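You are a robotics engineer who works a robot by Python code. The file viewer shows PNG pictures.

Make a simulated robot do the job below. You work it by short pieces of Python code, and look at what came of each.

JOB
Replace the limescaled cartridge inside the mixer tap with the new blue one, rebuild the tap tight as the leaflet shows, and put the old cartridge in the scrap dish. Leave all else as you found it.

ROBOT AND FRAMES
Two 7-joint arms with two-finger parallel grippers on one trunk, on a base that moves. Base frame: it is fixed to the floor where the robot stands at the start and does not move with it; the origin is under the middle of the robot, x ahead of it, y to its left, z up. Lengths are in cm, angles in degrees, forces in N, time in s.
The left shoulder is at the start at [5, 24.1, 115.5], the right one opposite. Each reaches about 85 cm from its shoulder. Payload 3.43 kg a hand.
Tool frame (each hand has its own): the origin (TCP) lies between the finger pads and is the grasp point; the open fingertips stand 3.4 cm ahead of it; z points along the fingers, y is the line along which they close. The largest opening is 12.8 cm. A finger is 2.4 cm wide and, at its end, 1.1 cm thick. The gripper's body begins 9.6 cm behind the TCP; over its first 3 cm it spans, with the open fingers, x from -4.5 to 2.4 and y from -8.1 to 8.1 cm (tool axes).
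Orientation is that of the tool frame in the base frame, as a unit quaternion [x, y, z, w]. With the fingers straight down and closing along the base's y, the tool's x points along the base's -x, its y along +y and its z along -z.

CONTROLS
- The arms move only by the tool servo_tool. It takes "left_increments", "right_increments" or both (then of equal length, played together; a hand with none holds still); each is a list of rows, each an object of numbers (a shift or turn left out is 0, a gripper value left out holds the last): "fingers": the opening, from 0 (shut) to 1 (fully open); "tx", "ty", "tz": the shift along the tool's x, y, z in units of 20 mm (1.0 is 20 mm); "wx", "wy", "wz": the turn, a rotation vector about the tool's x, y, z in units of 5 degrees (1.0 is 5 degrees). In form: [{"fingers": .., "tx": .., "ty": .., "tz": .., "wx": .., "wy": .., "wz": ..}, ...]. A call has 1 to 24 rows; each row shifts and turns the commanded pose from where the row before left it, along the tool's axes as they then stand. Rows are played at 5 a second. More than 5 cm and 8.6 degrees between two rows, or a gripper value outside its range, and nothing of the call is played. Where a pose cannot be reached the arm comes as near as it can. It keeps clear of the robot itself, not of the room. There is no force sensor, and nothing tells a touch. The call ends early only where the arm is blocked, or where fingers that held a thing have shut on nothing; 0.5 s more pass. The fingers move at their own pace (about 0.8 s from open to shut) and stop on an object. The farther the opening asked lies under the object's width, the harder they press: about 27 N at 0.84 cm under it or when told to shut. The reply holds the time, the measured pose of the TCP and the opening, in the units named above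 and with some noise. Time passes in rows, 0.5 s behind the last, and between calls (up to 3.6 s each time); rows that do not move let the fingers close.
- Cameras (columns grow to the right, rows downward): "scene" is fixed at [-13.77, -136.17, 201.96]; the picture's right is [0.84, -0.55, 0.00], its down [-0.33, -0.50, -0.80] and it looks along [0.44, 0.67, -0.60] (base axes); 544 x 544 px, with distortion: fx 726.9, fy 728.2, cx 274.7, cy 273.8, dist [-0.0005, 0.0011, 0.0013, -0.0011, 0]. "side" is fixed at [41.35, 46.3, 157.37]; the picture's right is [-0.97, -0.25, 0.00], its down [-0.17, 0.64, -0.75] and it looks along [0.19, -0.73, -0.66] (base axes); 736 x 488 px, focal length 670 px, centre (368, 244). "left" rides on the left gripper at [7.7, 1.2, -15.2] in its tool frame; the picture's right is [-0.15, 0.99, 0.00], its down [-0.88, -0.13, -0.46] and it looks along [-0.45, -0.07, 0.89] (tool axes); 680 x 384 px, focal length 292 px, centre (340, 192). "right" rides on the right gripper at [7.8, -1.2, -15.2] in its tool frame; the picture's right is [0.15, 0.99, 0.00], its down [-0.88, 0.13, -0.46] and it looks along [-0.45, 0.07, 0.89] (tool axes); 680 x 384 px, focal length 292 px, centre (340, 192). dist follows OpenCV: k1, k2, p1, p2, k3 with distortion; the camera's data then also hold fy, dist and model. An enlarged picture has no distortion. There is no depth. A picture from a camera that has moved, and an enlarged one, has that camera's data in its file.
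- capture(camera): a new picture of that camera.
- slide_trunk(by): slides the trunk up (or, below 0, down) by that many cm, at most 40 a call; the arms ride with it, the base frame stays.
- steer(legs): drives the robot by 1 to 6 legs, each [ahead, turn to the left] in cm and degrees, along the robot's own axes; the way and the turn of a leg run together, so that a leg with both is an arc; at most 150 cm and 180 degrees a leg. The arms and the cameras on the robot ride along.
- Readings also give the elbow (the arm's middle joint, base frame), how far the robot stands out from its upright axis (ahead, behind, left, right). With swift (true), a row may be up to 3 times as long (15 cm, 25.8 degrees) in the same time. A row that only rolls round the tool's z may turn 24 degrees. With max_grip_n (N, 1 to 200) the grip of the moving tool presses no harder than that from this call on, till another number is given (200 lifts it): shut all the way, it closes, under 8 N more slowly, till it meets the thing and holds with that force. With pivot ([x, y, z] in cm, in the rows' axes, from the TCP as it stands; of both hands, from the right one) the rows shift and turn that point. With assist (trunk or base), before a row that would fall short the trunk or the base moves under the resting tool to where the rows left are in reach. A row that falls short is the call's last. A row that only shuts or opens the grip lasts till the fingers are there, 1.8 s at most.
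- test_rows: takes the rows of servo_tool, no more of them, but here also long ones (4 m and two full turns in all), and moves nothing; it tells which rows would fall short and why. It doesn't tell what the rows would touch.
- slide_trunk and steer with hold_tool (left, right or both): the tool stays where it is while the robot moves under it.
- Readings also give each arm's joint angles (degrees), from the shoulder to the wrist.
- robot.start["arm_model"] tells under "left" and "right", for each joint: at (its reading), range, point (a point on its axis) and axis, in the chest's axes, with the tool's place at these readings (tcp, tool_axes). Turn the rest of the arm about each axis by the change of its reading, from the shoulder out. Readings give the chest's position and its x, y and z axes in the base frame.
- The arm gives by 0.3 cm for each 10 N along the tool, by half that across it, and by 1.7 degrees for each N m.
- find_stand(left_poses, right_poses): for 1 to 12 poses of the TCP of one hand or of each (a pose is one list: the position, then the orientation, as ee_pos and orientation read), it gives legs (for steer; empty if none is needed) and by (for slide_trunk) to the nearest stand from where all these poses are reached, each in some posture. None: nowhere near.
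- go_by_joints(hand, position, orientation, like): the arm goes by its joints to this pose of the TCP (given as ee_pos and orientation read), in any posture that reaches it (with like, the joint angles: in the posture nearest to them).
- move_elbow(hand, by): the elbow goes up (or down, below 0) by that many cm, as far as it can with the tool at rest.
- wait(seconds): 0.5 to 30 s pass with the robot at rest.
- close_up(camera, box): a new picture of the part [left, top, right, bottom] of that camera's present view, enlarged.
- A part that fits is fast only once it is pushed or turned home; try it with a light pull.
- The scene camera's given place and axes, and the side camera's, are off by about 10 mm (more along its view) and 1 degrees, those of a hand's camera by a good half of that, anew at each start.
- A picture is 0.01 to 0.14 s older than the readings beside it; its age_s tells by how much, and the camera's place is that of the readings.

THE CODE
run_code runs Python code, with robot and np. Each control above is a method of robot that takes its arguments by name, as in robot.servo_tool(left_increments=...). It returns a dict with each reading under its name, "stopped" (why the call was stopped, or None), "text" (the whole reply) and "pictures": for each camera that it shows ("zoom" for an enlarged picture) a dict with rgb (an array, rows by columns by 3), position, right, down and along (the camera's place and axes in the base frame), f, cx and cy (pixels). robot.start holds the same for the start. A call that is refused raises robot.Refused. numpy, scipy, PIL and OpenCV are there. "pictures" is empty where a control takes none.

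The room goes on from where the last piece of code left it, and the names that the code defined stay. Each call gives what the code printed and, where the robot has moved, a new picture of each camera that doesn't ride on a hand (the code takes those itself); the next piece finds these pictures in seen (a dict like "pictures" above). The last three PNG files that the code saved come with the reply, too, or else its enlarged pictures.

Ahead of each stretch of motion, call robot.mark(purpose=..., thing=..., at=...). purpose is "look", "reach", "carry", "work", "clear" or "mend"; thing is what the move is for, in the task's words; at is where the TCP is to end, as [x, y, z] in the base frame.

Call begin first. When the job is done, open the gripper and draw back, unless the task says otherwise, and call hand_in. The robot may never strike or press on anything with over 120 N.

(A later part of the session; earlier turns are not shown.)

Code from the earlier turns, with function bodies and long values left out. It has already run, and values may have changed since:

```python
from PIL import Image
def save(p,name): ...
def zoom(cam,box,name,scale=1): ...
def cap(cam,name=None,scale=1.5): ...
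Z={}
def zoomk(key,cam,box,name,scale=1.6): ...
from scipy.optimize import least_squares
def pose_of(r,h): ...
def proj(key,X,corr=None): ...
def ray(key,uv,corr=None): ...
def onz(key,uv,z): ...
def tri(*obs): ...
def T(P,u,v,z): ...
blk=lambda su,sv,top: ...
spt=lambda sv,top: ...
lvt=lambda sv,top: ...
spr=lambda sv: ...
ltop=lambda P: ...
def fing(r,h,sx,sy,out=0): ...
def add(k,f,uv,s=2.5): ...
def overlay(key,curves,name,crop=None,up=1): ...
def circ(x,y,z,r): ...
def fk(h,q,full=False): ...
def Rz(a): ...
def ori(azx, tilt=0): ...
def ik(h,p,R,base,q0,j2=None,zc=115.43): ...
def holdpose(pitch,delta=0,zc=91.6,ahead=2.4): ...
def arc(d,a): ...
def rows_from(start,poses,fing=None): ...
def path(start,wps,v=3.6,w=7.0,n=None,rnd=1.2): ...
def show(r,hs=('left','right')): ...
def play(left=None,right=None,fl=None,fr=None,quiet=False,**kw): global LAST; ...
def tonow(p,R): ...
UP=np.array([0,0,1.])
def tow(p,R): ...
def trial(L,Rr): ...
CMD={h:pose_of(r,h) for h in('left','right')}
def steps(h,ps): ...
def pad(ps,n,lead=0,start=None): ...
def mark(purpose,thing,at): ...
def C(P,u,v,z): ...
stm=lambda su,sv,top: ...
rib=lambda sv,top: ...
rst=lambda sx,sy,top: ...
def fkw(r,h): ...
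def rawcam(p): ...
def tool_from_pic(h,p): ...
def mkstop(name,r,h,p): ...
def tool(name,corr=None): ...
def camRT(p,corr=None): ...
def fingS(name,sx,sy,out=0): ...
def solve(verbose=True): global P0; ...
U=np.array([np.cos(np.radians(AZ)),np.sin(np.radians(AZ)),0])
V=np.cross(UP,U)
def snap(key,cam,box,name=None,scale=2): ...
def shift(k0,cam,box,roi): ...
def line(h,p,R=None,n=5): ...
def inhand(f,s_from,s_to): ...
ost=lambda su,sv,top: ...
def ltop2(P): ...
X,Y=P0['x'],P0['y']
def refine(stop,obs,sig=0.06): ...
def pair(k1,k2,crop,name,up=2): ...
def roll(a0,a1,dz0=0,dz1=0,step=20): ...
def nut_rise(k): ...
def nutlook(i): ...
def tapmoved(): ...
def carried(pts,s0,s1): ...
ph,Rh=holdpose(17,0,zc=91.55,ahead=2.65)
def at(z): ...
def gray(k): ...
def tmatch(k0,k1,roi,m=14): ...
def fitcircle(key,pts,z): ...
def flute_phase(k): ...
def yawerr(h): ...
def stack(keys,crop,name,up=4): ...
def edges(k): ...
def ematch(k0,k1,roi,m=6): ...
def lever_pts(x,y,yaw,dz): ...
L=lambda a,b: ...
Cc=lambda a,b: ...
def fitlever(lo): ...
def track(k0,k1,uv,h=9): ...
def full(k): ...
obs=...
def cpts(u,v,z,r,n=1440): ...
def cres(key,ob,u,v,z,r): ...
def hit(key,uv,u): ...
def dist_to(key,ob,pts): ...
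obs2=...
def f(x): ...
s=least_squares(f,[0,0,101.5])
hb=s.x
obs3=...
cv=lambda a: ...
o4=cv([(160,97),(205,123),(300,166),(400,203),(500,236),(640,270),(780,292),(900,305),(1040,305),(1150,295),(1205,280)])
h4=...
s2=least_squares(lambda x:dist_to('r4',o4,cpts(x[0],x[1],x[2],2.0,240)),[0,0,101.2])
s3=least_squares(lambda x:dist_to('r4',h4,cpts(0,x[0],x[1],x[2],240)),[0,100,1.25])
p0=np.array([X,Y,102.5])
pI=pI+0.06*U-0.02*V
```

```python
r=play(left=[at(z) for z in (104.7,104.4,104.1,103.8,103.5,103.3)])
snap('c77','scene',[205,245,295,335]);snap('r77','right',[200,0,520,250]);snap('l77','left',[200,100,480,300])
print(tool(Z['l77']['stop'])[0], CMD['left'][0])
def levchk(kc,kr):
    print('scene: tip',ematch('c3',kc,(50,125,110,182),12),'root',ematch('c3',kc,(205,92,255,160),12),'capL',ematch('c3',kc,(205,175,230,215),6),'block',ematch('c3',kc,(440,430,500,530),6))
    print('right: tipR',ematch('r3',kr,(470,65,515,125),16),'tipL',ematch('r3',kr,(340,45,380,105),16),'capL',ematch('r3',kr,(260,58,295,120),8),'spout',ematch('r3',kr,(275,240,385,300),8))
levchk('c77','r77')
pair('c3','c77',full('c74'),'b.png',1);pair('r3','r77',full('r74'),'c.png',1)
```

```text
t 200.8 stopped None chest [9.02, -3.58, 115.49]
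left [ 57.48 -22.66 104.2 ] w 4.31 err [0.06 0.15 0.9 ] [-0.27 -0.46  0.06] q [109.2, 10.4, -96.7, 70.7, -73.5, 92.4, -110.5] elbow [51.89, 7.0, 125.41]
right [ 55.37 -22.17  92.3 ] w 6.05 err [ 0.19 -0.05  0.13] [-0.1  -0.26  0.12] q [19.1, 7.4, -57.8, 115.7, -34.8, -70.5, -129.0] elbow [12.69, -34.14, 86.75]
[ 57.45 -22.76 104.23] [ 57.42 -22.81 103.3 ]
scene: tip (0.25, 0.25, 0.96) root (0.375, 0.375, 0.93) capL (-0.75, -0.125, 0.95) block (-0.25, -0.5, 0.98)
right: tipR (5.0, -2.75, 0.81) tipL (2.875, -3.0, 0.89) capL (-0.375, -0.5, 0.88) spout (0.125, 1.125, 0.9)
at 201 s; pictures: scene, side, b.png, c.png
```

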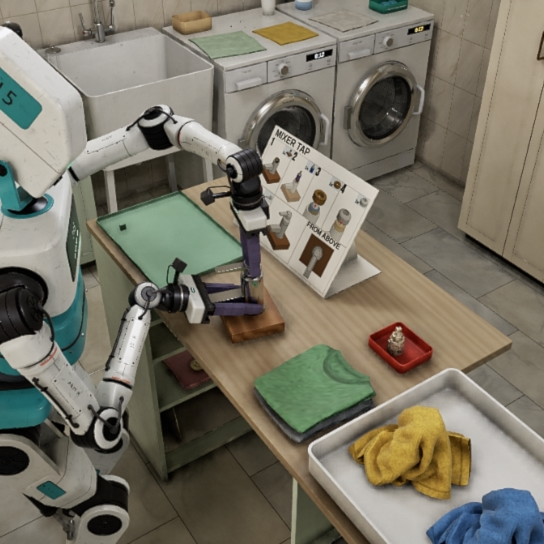

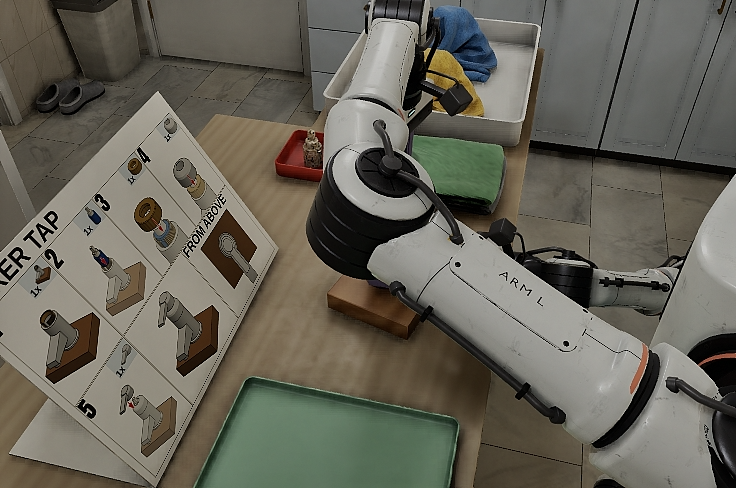

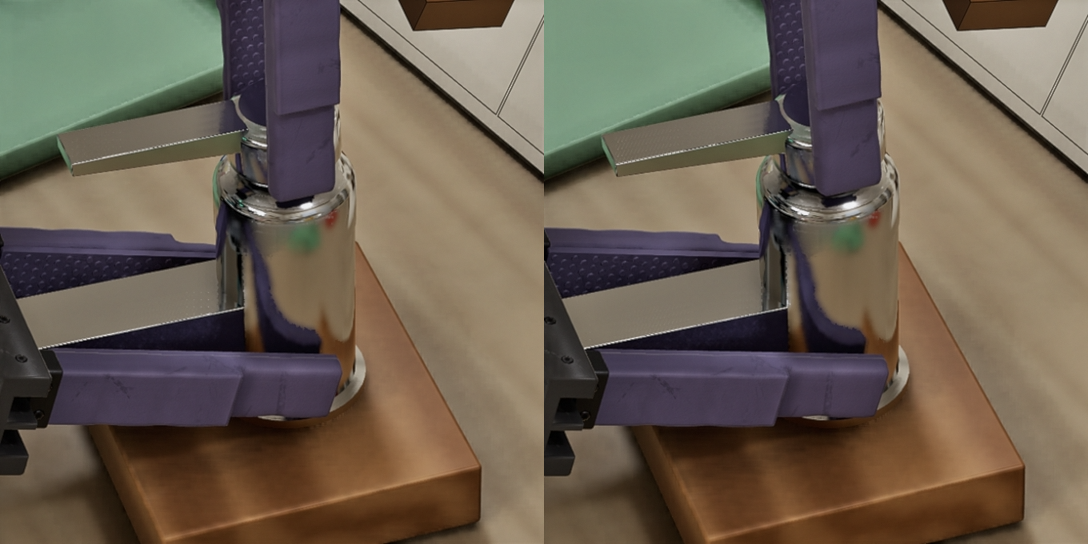

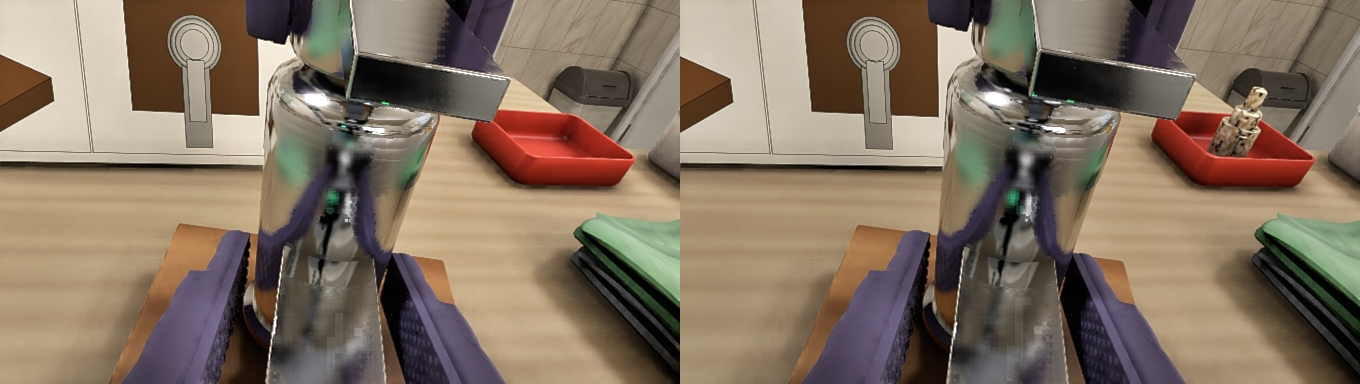

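```python
r=play(left=[at(z) for z in (103.65,104.0,104.2,104.3)])
snap('c78','scene',[205,245,295,335]);snap('r78','right',[200,0,520,250]);snap('l78','left',[200,100,480,300])
print(tool(Z['l78']['stop'])[0], CMD['left'][0])
levchk('c78','r78')
pair('r77','r78',(230,0,530,200),'c.png',2)
```

```text
t 201.8 stopped None chest [9.15, -3.54, 115.46]
left [ 57.49 -22.65 104.21] w 4.31 err [ 0.07  0.16 -0.09] [-0.22 -0.12 -0.06] q [109.3, 10.6, -96.6, 70.8, -73.3, 92.6, -110.5] elbow [51.97, 7.23, 125.29]
right [ 55.37 -22.17  92.3 ] w 6.05 err [ 0.19 -0.05  0.13] [-0.11 -0.36  0.13] q [19.0, 7.3, -57.9, 115.9, -35.0, -70.6, -129.0] elbow [12.55, -34.41, 86.83]
[ 57.47 -22.72 104.29] [ 57.42 -22.81 104.3 ]
scene: tip (0.25, -0.75, 0.95) root (0.25, -0.25, 0.94) capL (-0.75, -0.25, 0.95) block (-0.25, -0.5, 0.98)
right: tipR (5.625, -7.75, 0.76) tipL (2.625, -8.25, 0.85) capL (-0.25, -0.625, 0.88) spout (0.125, 1.125, 0.89)
at 202 s; pictures: scene, side, c.png
```

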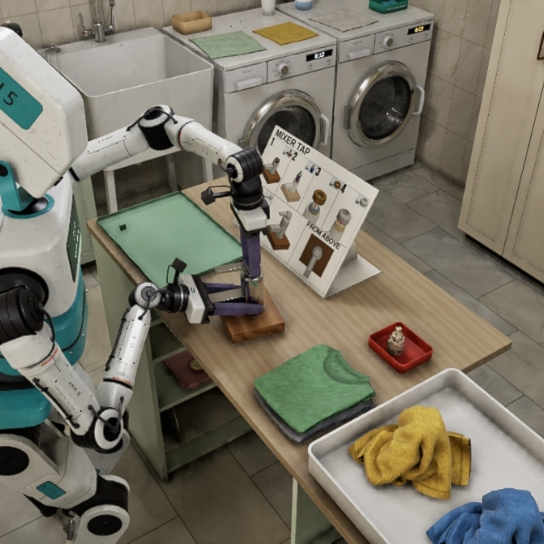

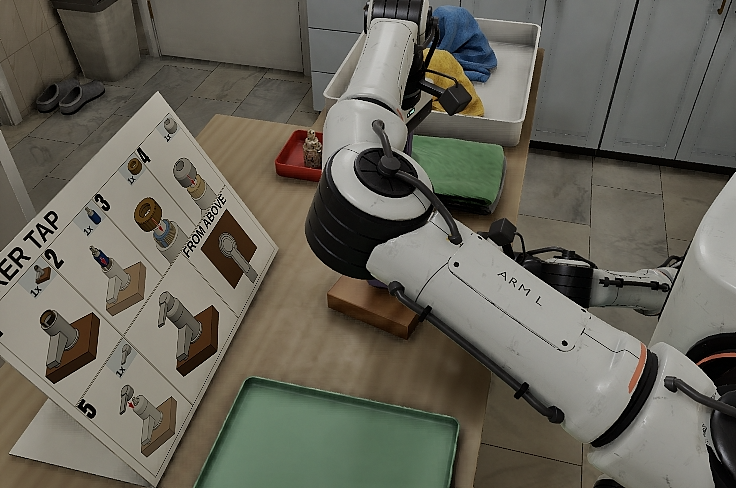

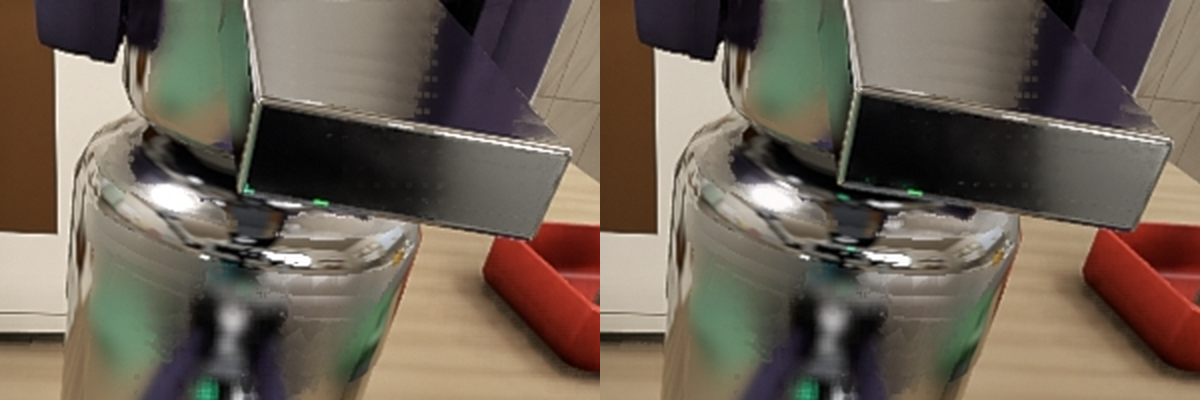

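```python
mark('clear','tap lever',at(104.3)[0])
r=play(left=[at(104.28)],fl=7.0)
snap('c79','scene',[205,245,295,335]);snap('r79','right',[200,0,520,250]);snap('r79s','right',[280,10,450,170])
levchk('c79','r79')
print(ematch('r61','r79s',(260,45,335,100),10))
pair('r3','r79',(230,0,530,200),'c.png',2);pair('c3','c79',(40,60,380,280),'b.png',2)
Image.fromarray(np.asarray(Z['r79s']['rgb']).astype('uint8')).resize((1360,768),Image.LANCZOS).save('a.png')
```

```text
t 202.6 stopped None chest [9.14, -3.53, 115.48]
left [ 57.38 -22.9  104.24] w 7.01 err [-0.04 -0.09 -0.04] [ 0.05  0.19 -0.17] q [109.1, 10.2, -96.6, 70.2, -73.1, 92.9, -110.8] elbow [51.89, 7.13, 125.33]
right [ 55.37 -22.17  92.3 ] w 6.05 err [ 0.19 -0.05  0.13] [-0.1  -0.26  0.12] q [19.0, 7.3, -57.9, 115.9, -34.9, -70.6, -129.0] elbow [12.55, -34.41, 86.83]
scene: tip (0.125, -0.625, 0.96) root (0.25, -0.125, 0.87) capL (-0.75, -0.25, 0.95) block (-0.25, -0.5, 0.98)
right: tipR (2.5, -4.875, 0.71) tipL (0.125, -6.375, 0.86) capL (-0.375, -0.5, 0.83) spout (0.125, 1.125, 0.9)
(10.0, -10.0, 0.05)
at 203 s; pictures: scene, side, c.png, b.png, a.png
```

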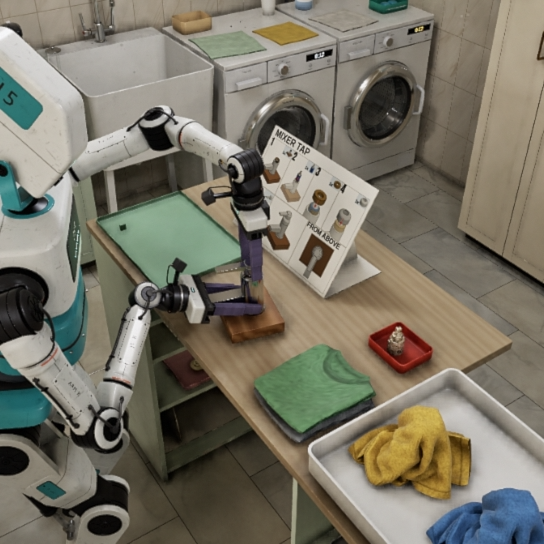

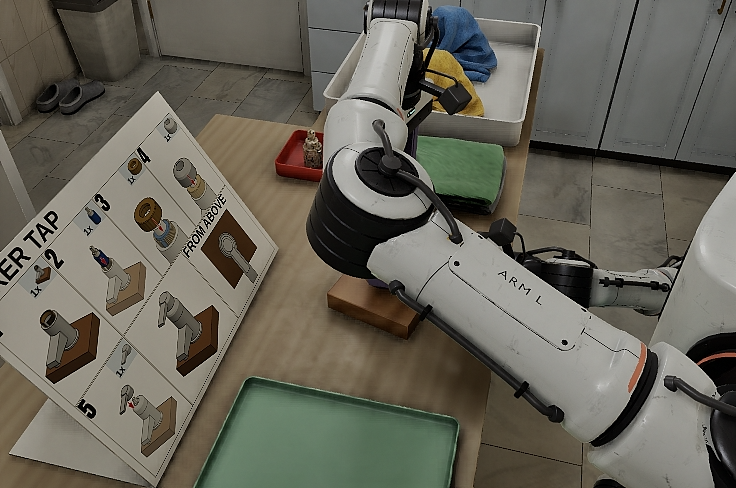

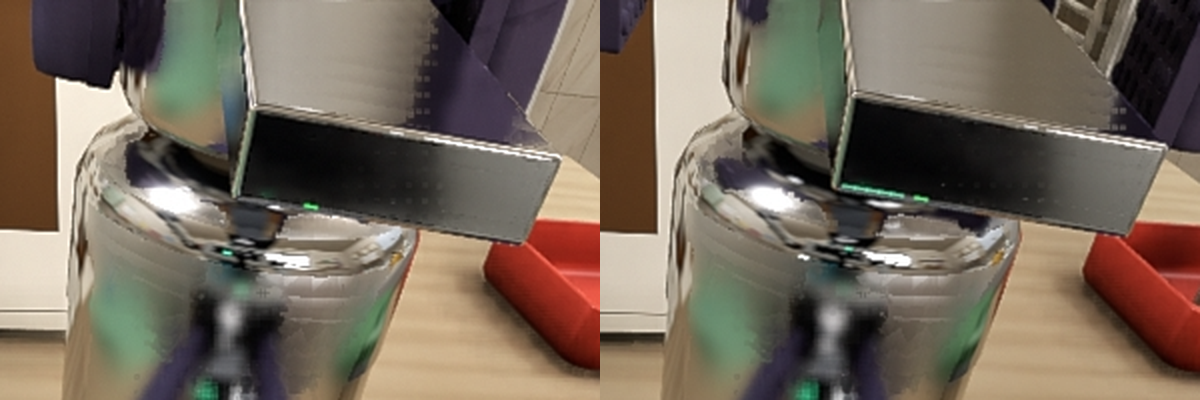

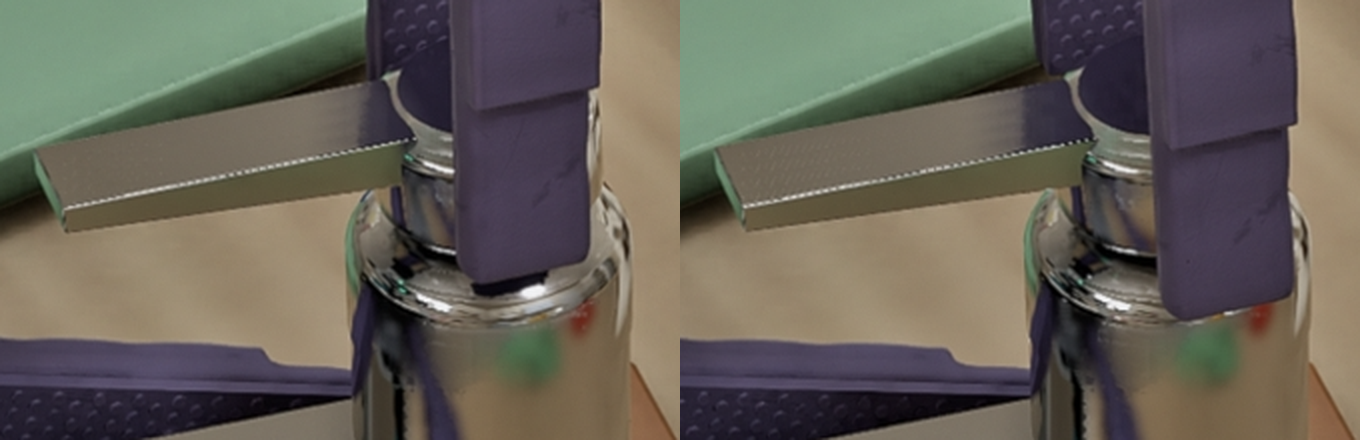

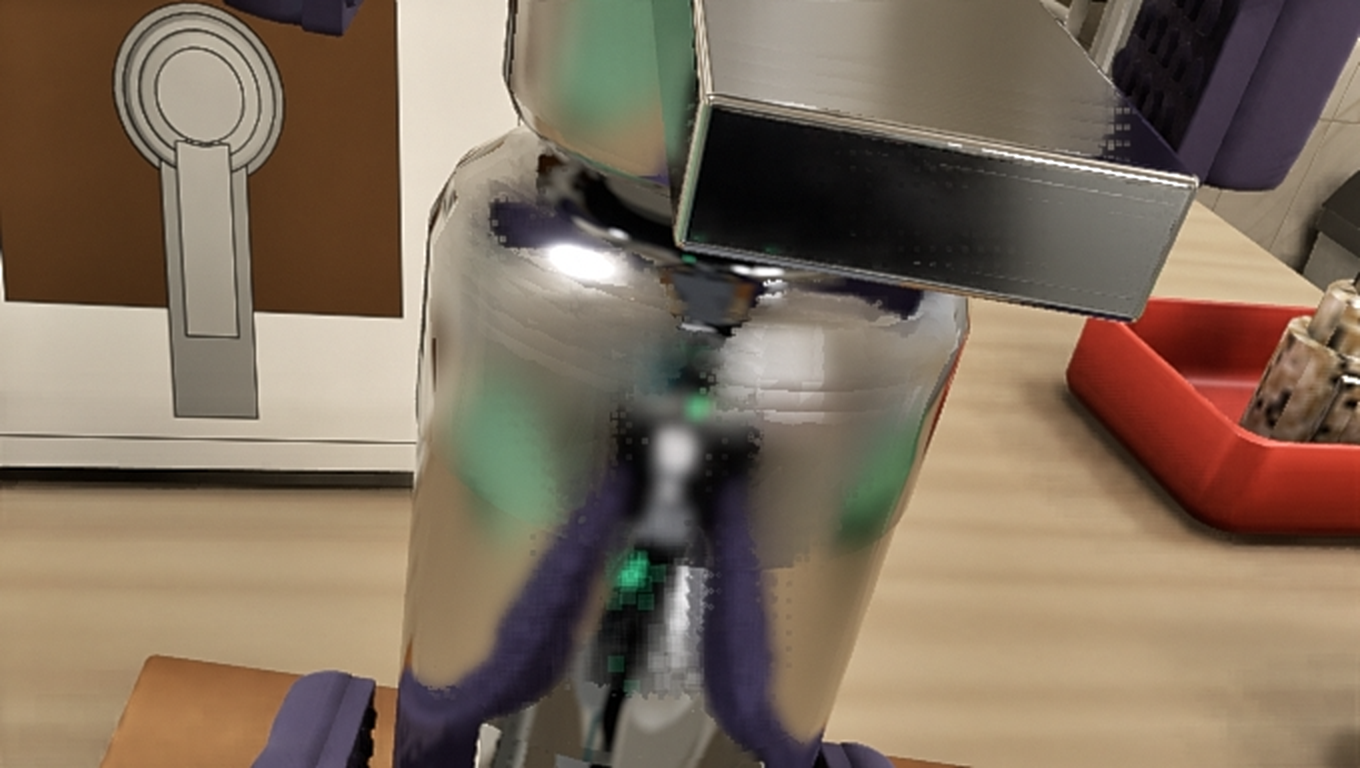

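```python
pl,Rl=CMD['left']; pr,Rr=CMD['right']; print(pr,ph)
L=path(CMD['left'],[(pl+UP*6,Rl),(pl+UP*12-V*19+U*8,Rl)],n=13,rnd=1.5)
Rp=path(CMD['right'],[(pr+U*2.6+UP*0.7,Rr),(pr+U*2.8+UP*15.5,Rr),(pr+U*3.5+V*13+UP*22,Rr)],n=15,rnd=0.9)
Rp=pad(Rp,18,3,CMD['right']); L=pad(L,18)
print(steps('left',L),steps('right',Rp))
O2=np.array([X,Y,0])
for a,b in zip(L,Rp): print(np.round([(a[0]-O2)@U,(a[0]-O2)@V,a[0][2]],1),np.round([(b[0]-O2)@U,(b[0]-O2)@V,b[0][2]],1))
t=robot.test_rows(left_increments=rows_from(CMD['left'],L),right_increments=rows_from(CMD['right'],Rp,[9.0]*18)); print(t['text'])
```

```text
[ 55.18 -22.12  92.17] [ 55.17 -22.16  92.32]
(np.float64(2.680088834495999), np.float64(3.180579460353922e-15)) (np.float64(2.6159365139561075), np.float64(1.0222581058168054e-14))
[  0.2   0.1 105. ] [ 2.5 -0.  92.2]
[  0.2   0.1 106.5] [ 2.5 -0.  92.2]
[  0.3  -0.1 108.9] [ 2.5 -0.  92.2]
[  0.8  -1.3 110.6] [ 3.2 -0.  92.3]
[  1.7  -3.5 111.4] [ 4.5 -0.  92.9]
[  2.7  -5.9 112.2] [ 5.2 -0.  94.8]
[  3.7  -8.3 112.9] [ 5.2 -0.  97.4]
[  4.7 -10.6 113.7] [  5.2  -0.  100. ]
[  5.7 -13.  114.4] [  5.3  -0.  102.6]
[  6.7 -15.4 115.2] [  5.3  -0.  105.2]
[  7.5 -17.3 115.8] [  5.4   0.3 107.6]
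[  8.  -18.5 116.1] [  5.5   2.4 108.9]
[  8.2 -18.9 116.3] [  5.6   4.8 110.1]
[  8.2 -18.9 116.3] [  5.7   7.1 111.3]
[  8.2 -18.9 116.3] [  5.8   9.5 112.4]
[  8.2 -18.9 116.3] [  5.9  11.4 113.4]
[  8.2 -18.9 116.3] [  6.   12.5 114. ]
[  8.2 -18.9 116.3] [  6.   13.  114.2]
every row is in reach
at 203 s; pictures: scene, side
```

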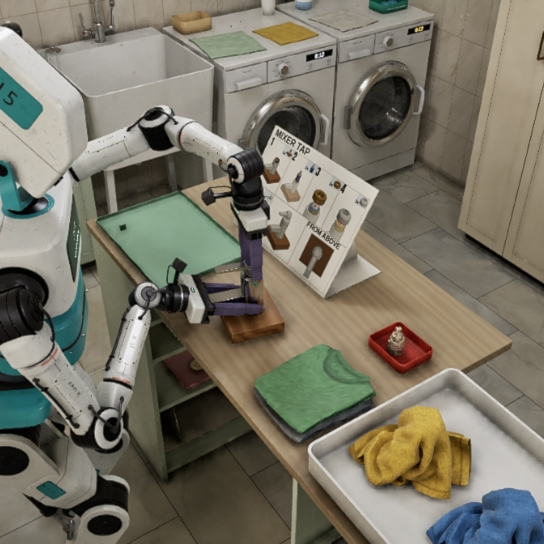

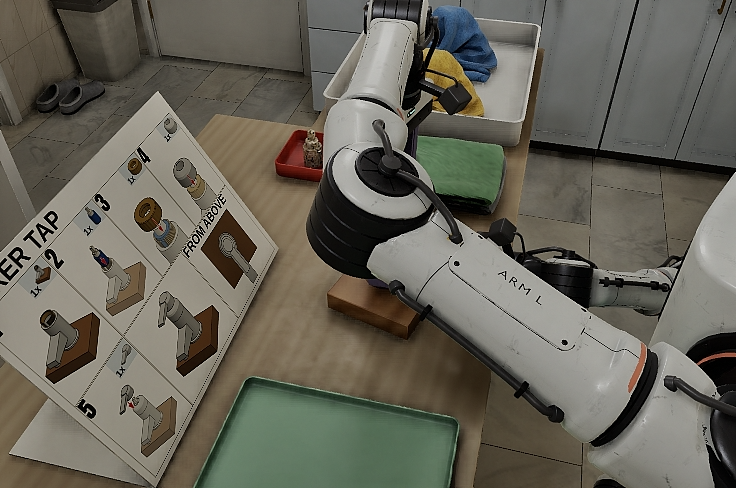

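```python
Rp=[CMD['right']]+Rp; L=pad(L,19)
mark('clear','mixer tap',Rp[-1][0])
r=play(left=L,right=Rp,fl=7.0,fr=9.0)
tapmoved()
snap('s80','side',[310,180,480,345]);snap('c80','scene',[200,250,295,345])
pair('s_tap','s80',full('s80'),'a.png',1);pair('c_tap','c80',full('c80'),'b.png',1)
```

```text
t 206.8 stopped None chest [9.16, -3.54, 115.48]
left [ 54.49  -2.48 116.24] w 7.01 err [ 0.13 -0.06 -0.04] [ 0.05  0.19 -0.17] q [127.3, 42.9, -93.1, 98.8, -60.5, 106.7, -110.6] elbow [49.51, 25.79, 129.95]
right [ 48.71 -33.98 114.2 ] w 9.03 err [ 0.13 -0.13  0.03] [-0.05  0.14  0.12] q [44.4, 11.7, -30.1, 141.2, 4.2, -105.7, -150.3] elbow [21.8, -41.94, 94.73]
side hidden block shift px scene (array([-0.06, -0.44], dtype=float32), 0.977)
at 207 s; pictures: scene, side, a.png, b.png
```

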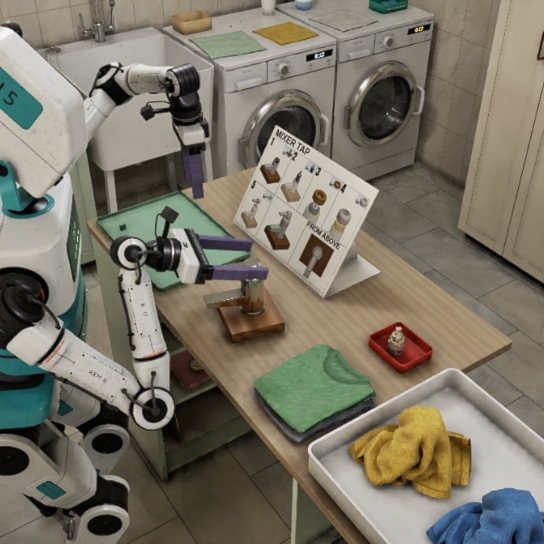

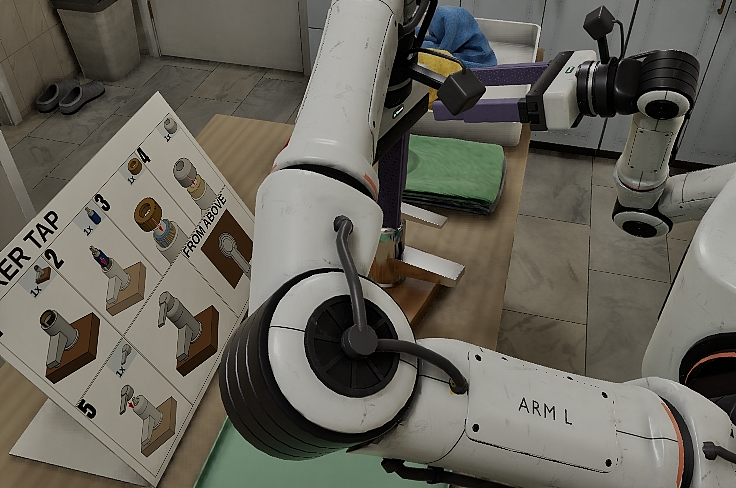

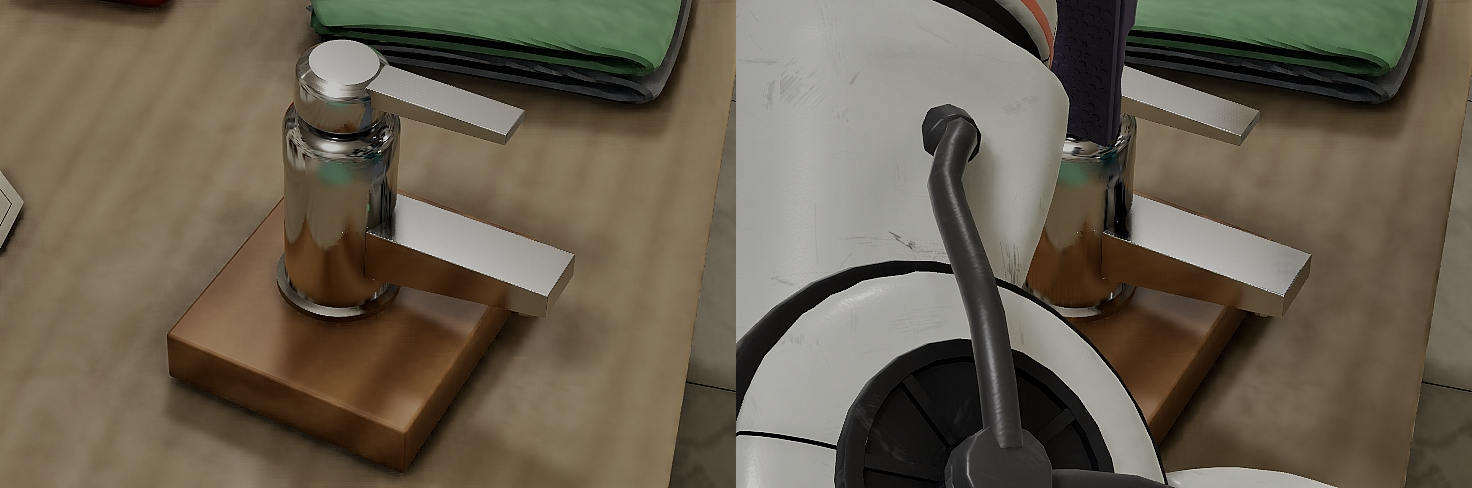

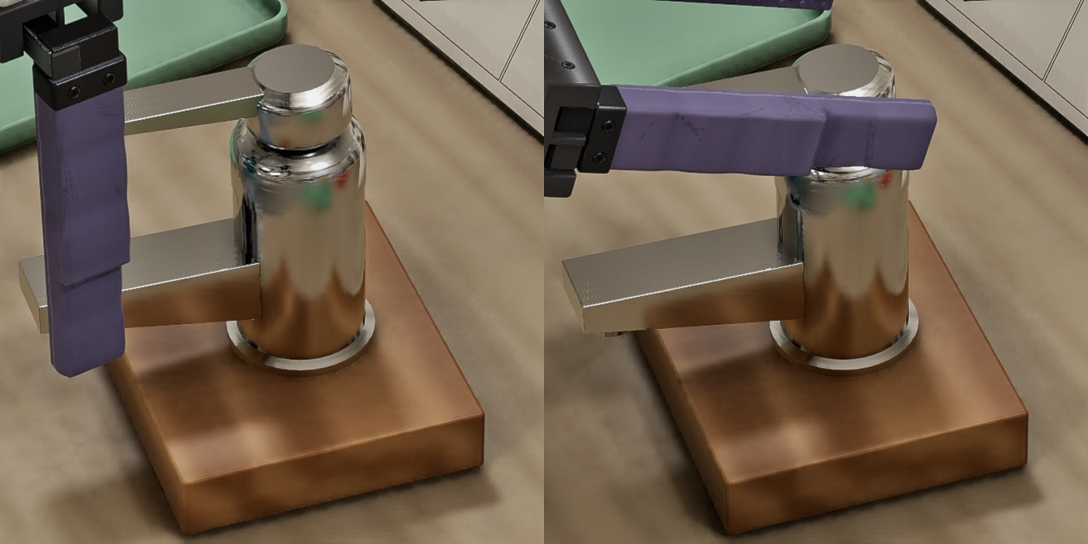

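```python
print('hub top',ematch('c_tap','c80',(245,38,355,85),8),'lever tip side',ematch('s_tap','s80',(470,100,530,150),8),'spout tip',ematch('s_tap','s80',(520,240,580,320),8))
cap('right','a.png');cap('left','b.png')
snap('c81','scene',[0,0,544,544]); print(np.asarray(Z['c0']['rgb']).shape)
pair('c0','c81',full('c81'),'c.png',1)
```

```text
hub top (0.25, -0.25, 0.97) lever tip side (-1.0, 0.75, 0.96) spout tip (0.375, 0.0, 0.95)
(544, 544, 3)
at 207 s; pictures: a.png, b.png, c.png
```

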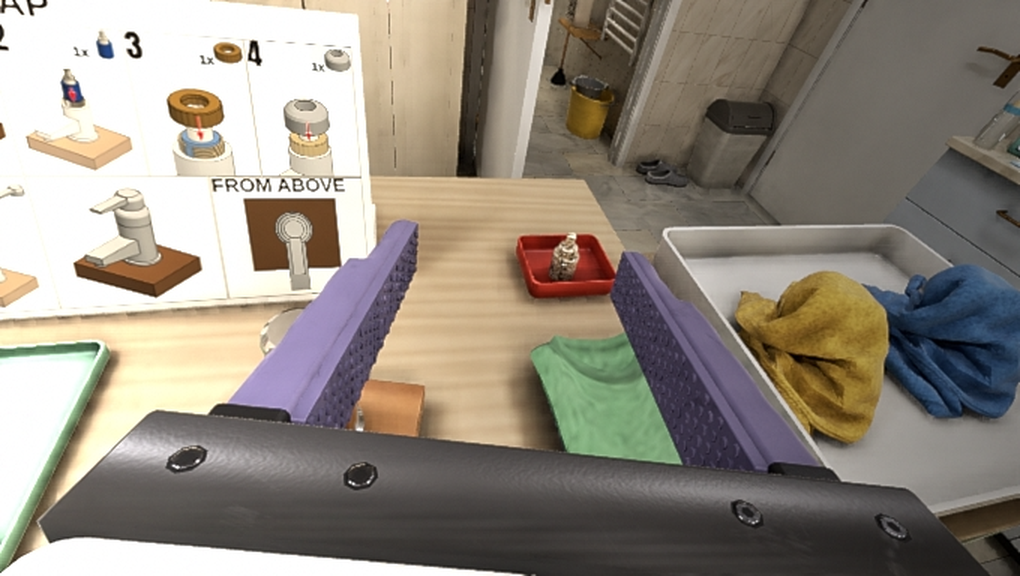

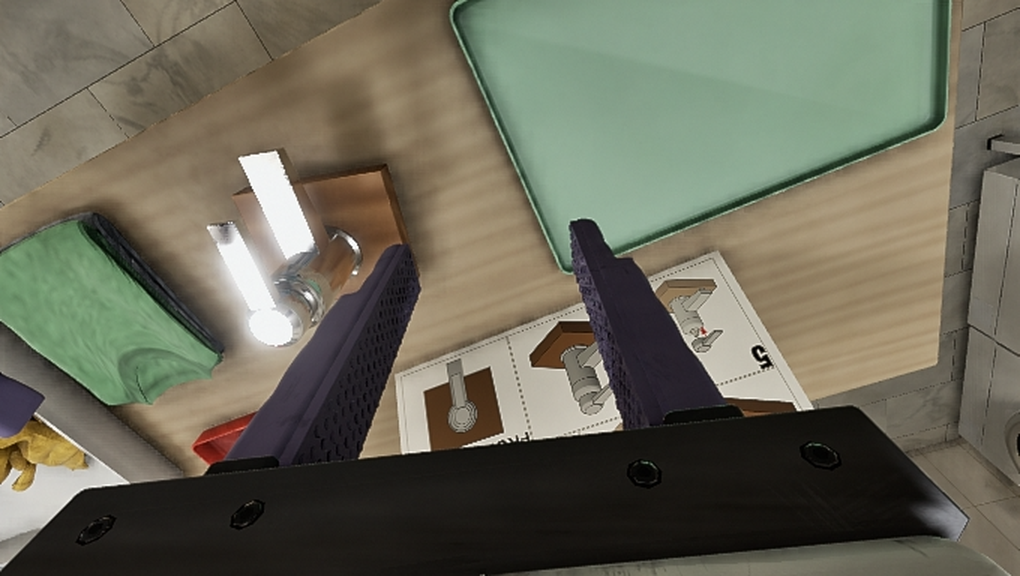

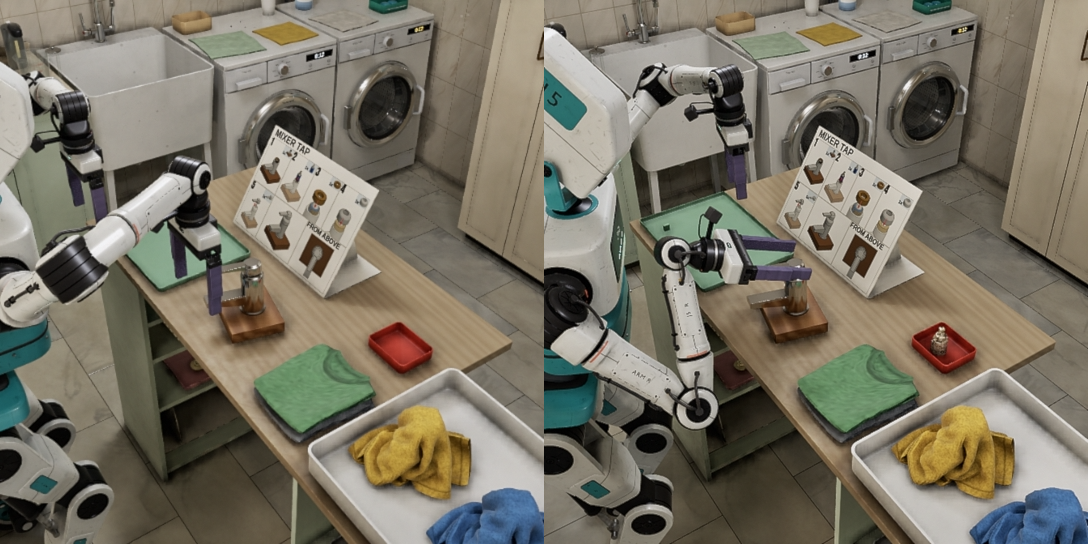

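```python
snap('c82','scene',[95,200,155,260])
Image.fromarray(np.asarray(Z['c82']['rgb']).astype('uint8')).save('a.png')
Image.fromarray(np.asarray(Z['l_cart']['rgb']).astype('uint8')).save('b.png')
Image.fromarray(np.asarray(Z['c_cart1']['rgb']).astype('uint8')).save('c.png')
```

```text
at 207 s; pictures: a.png, b.png, c.png
```

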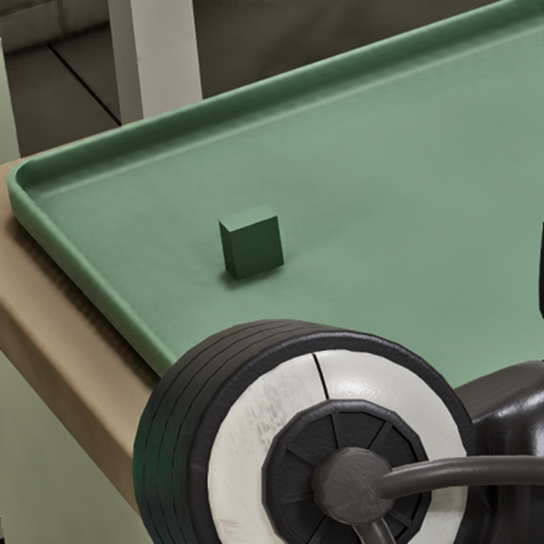

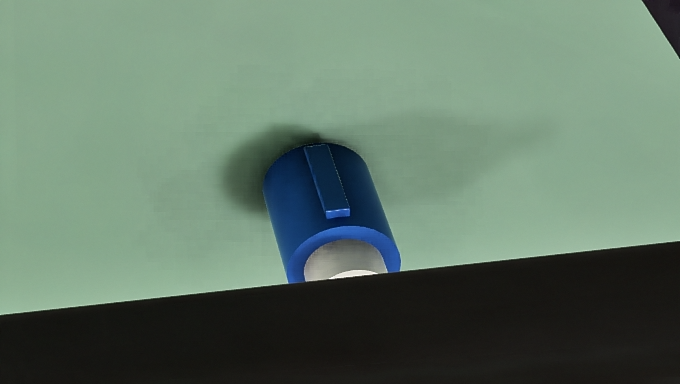

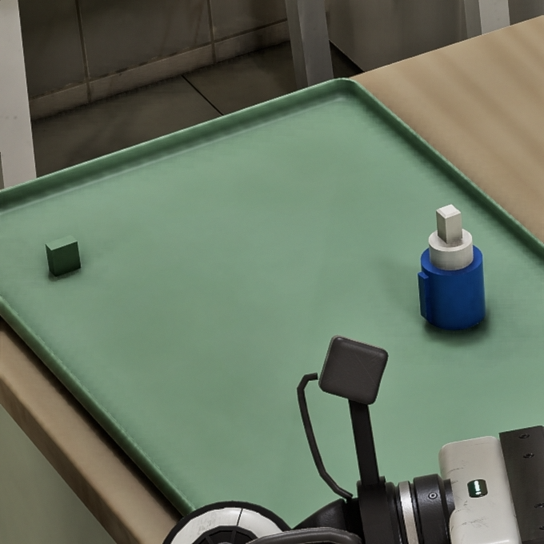

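Request:
hand_in()

```text
Handed in.
```

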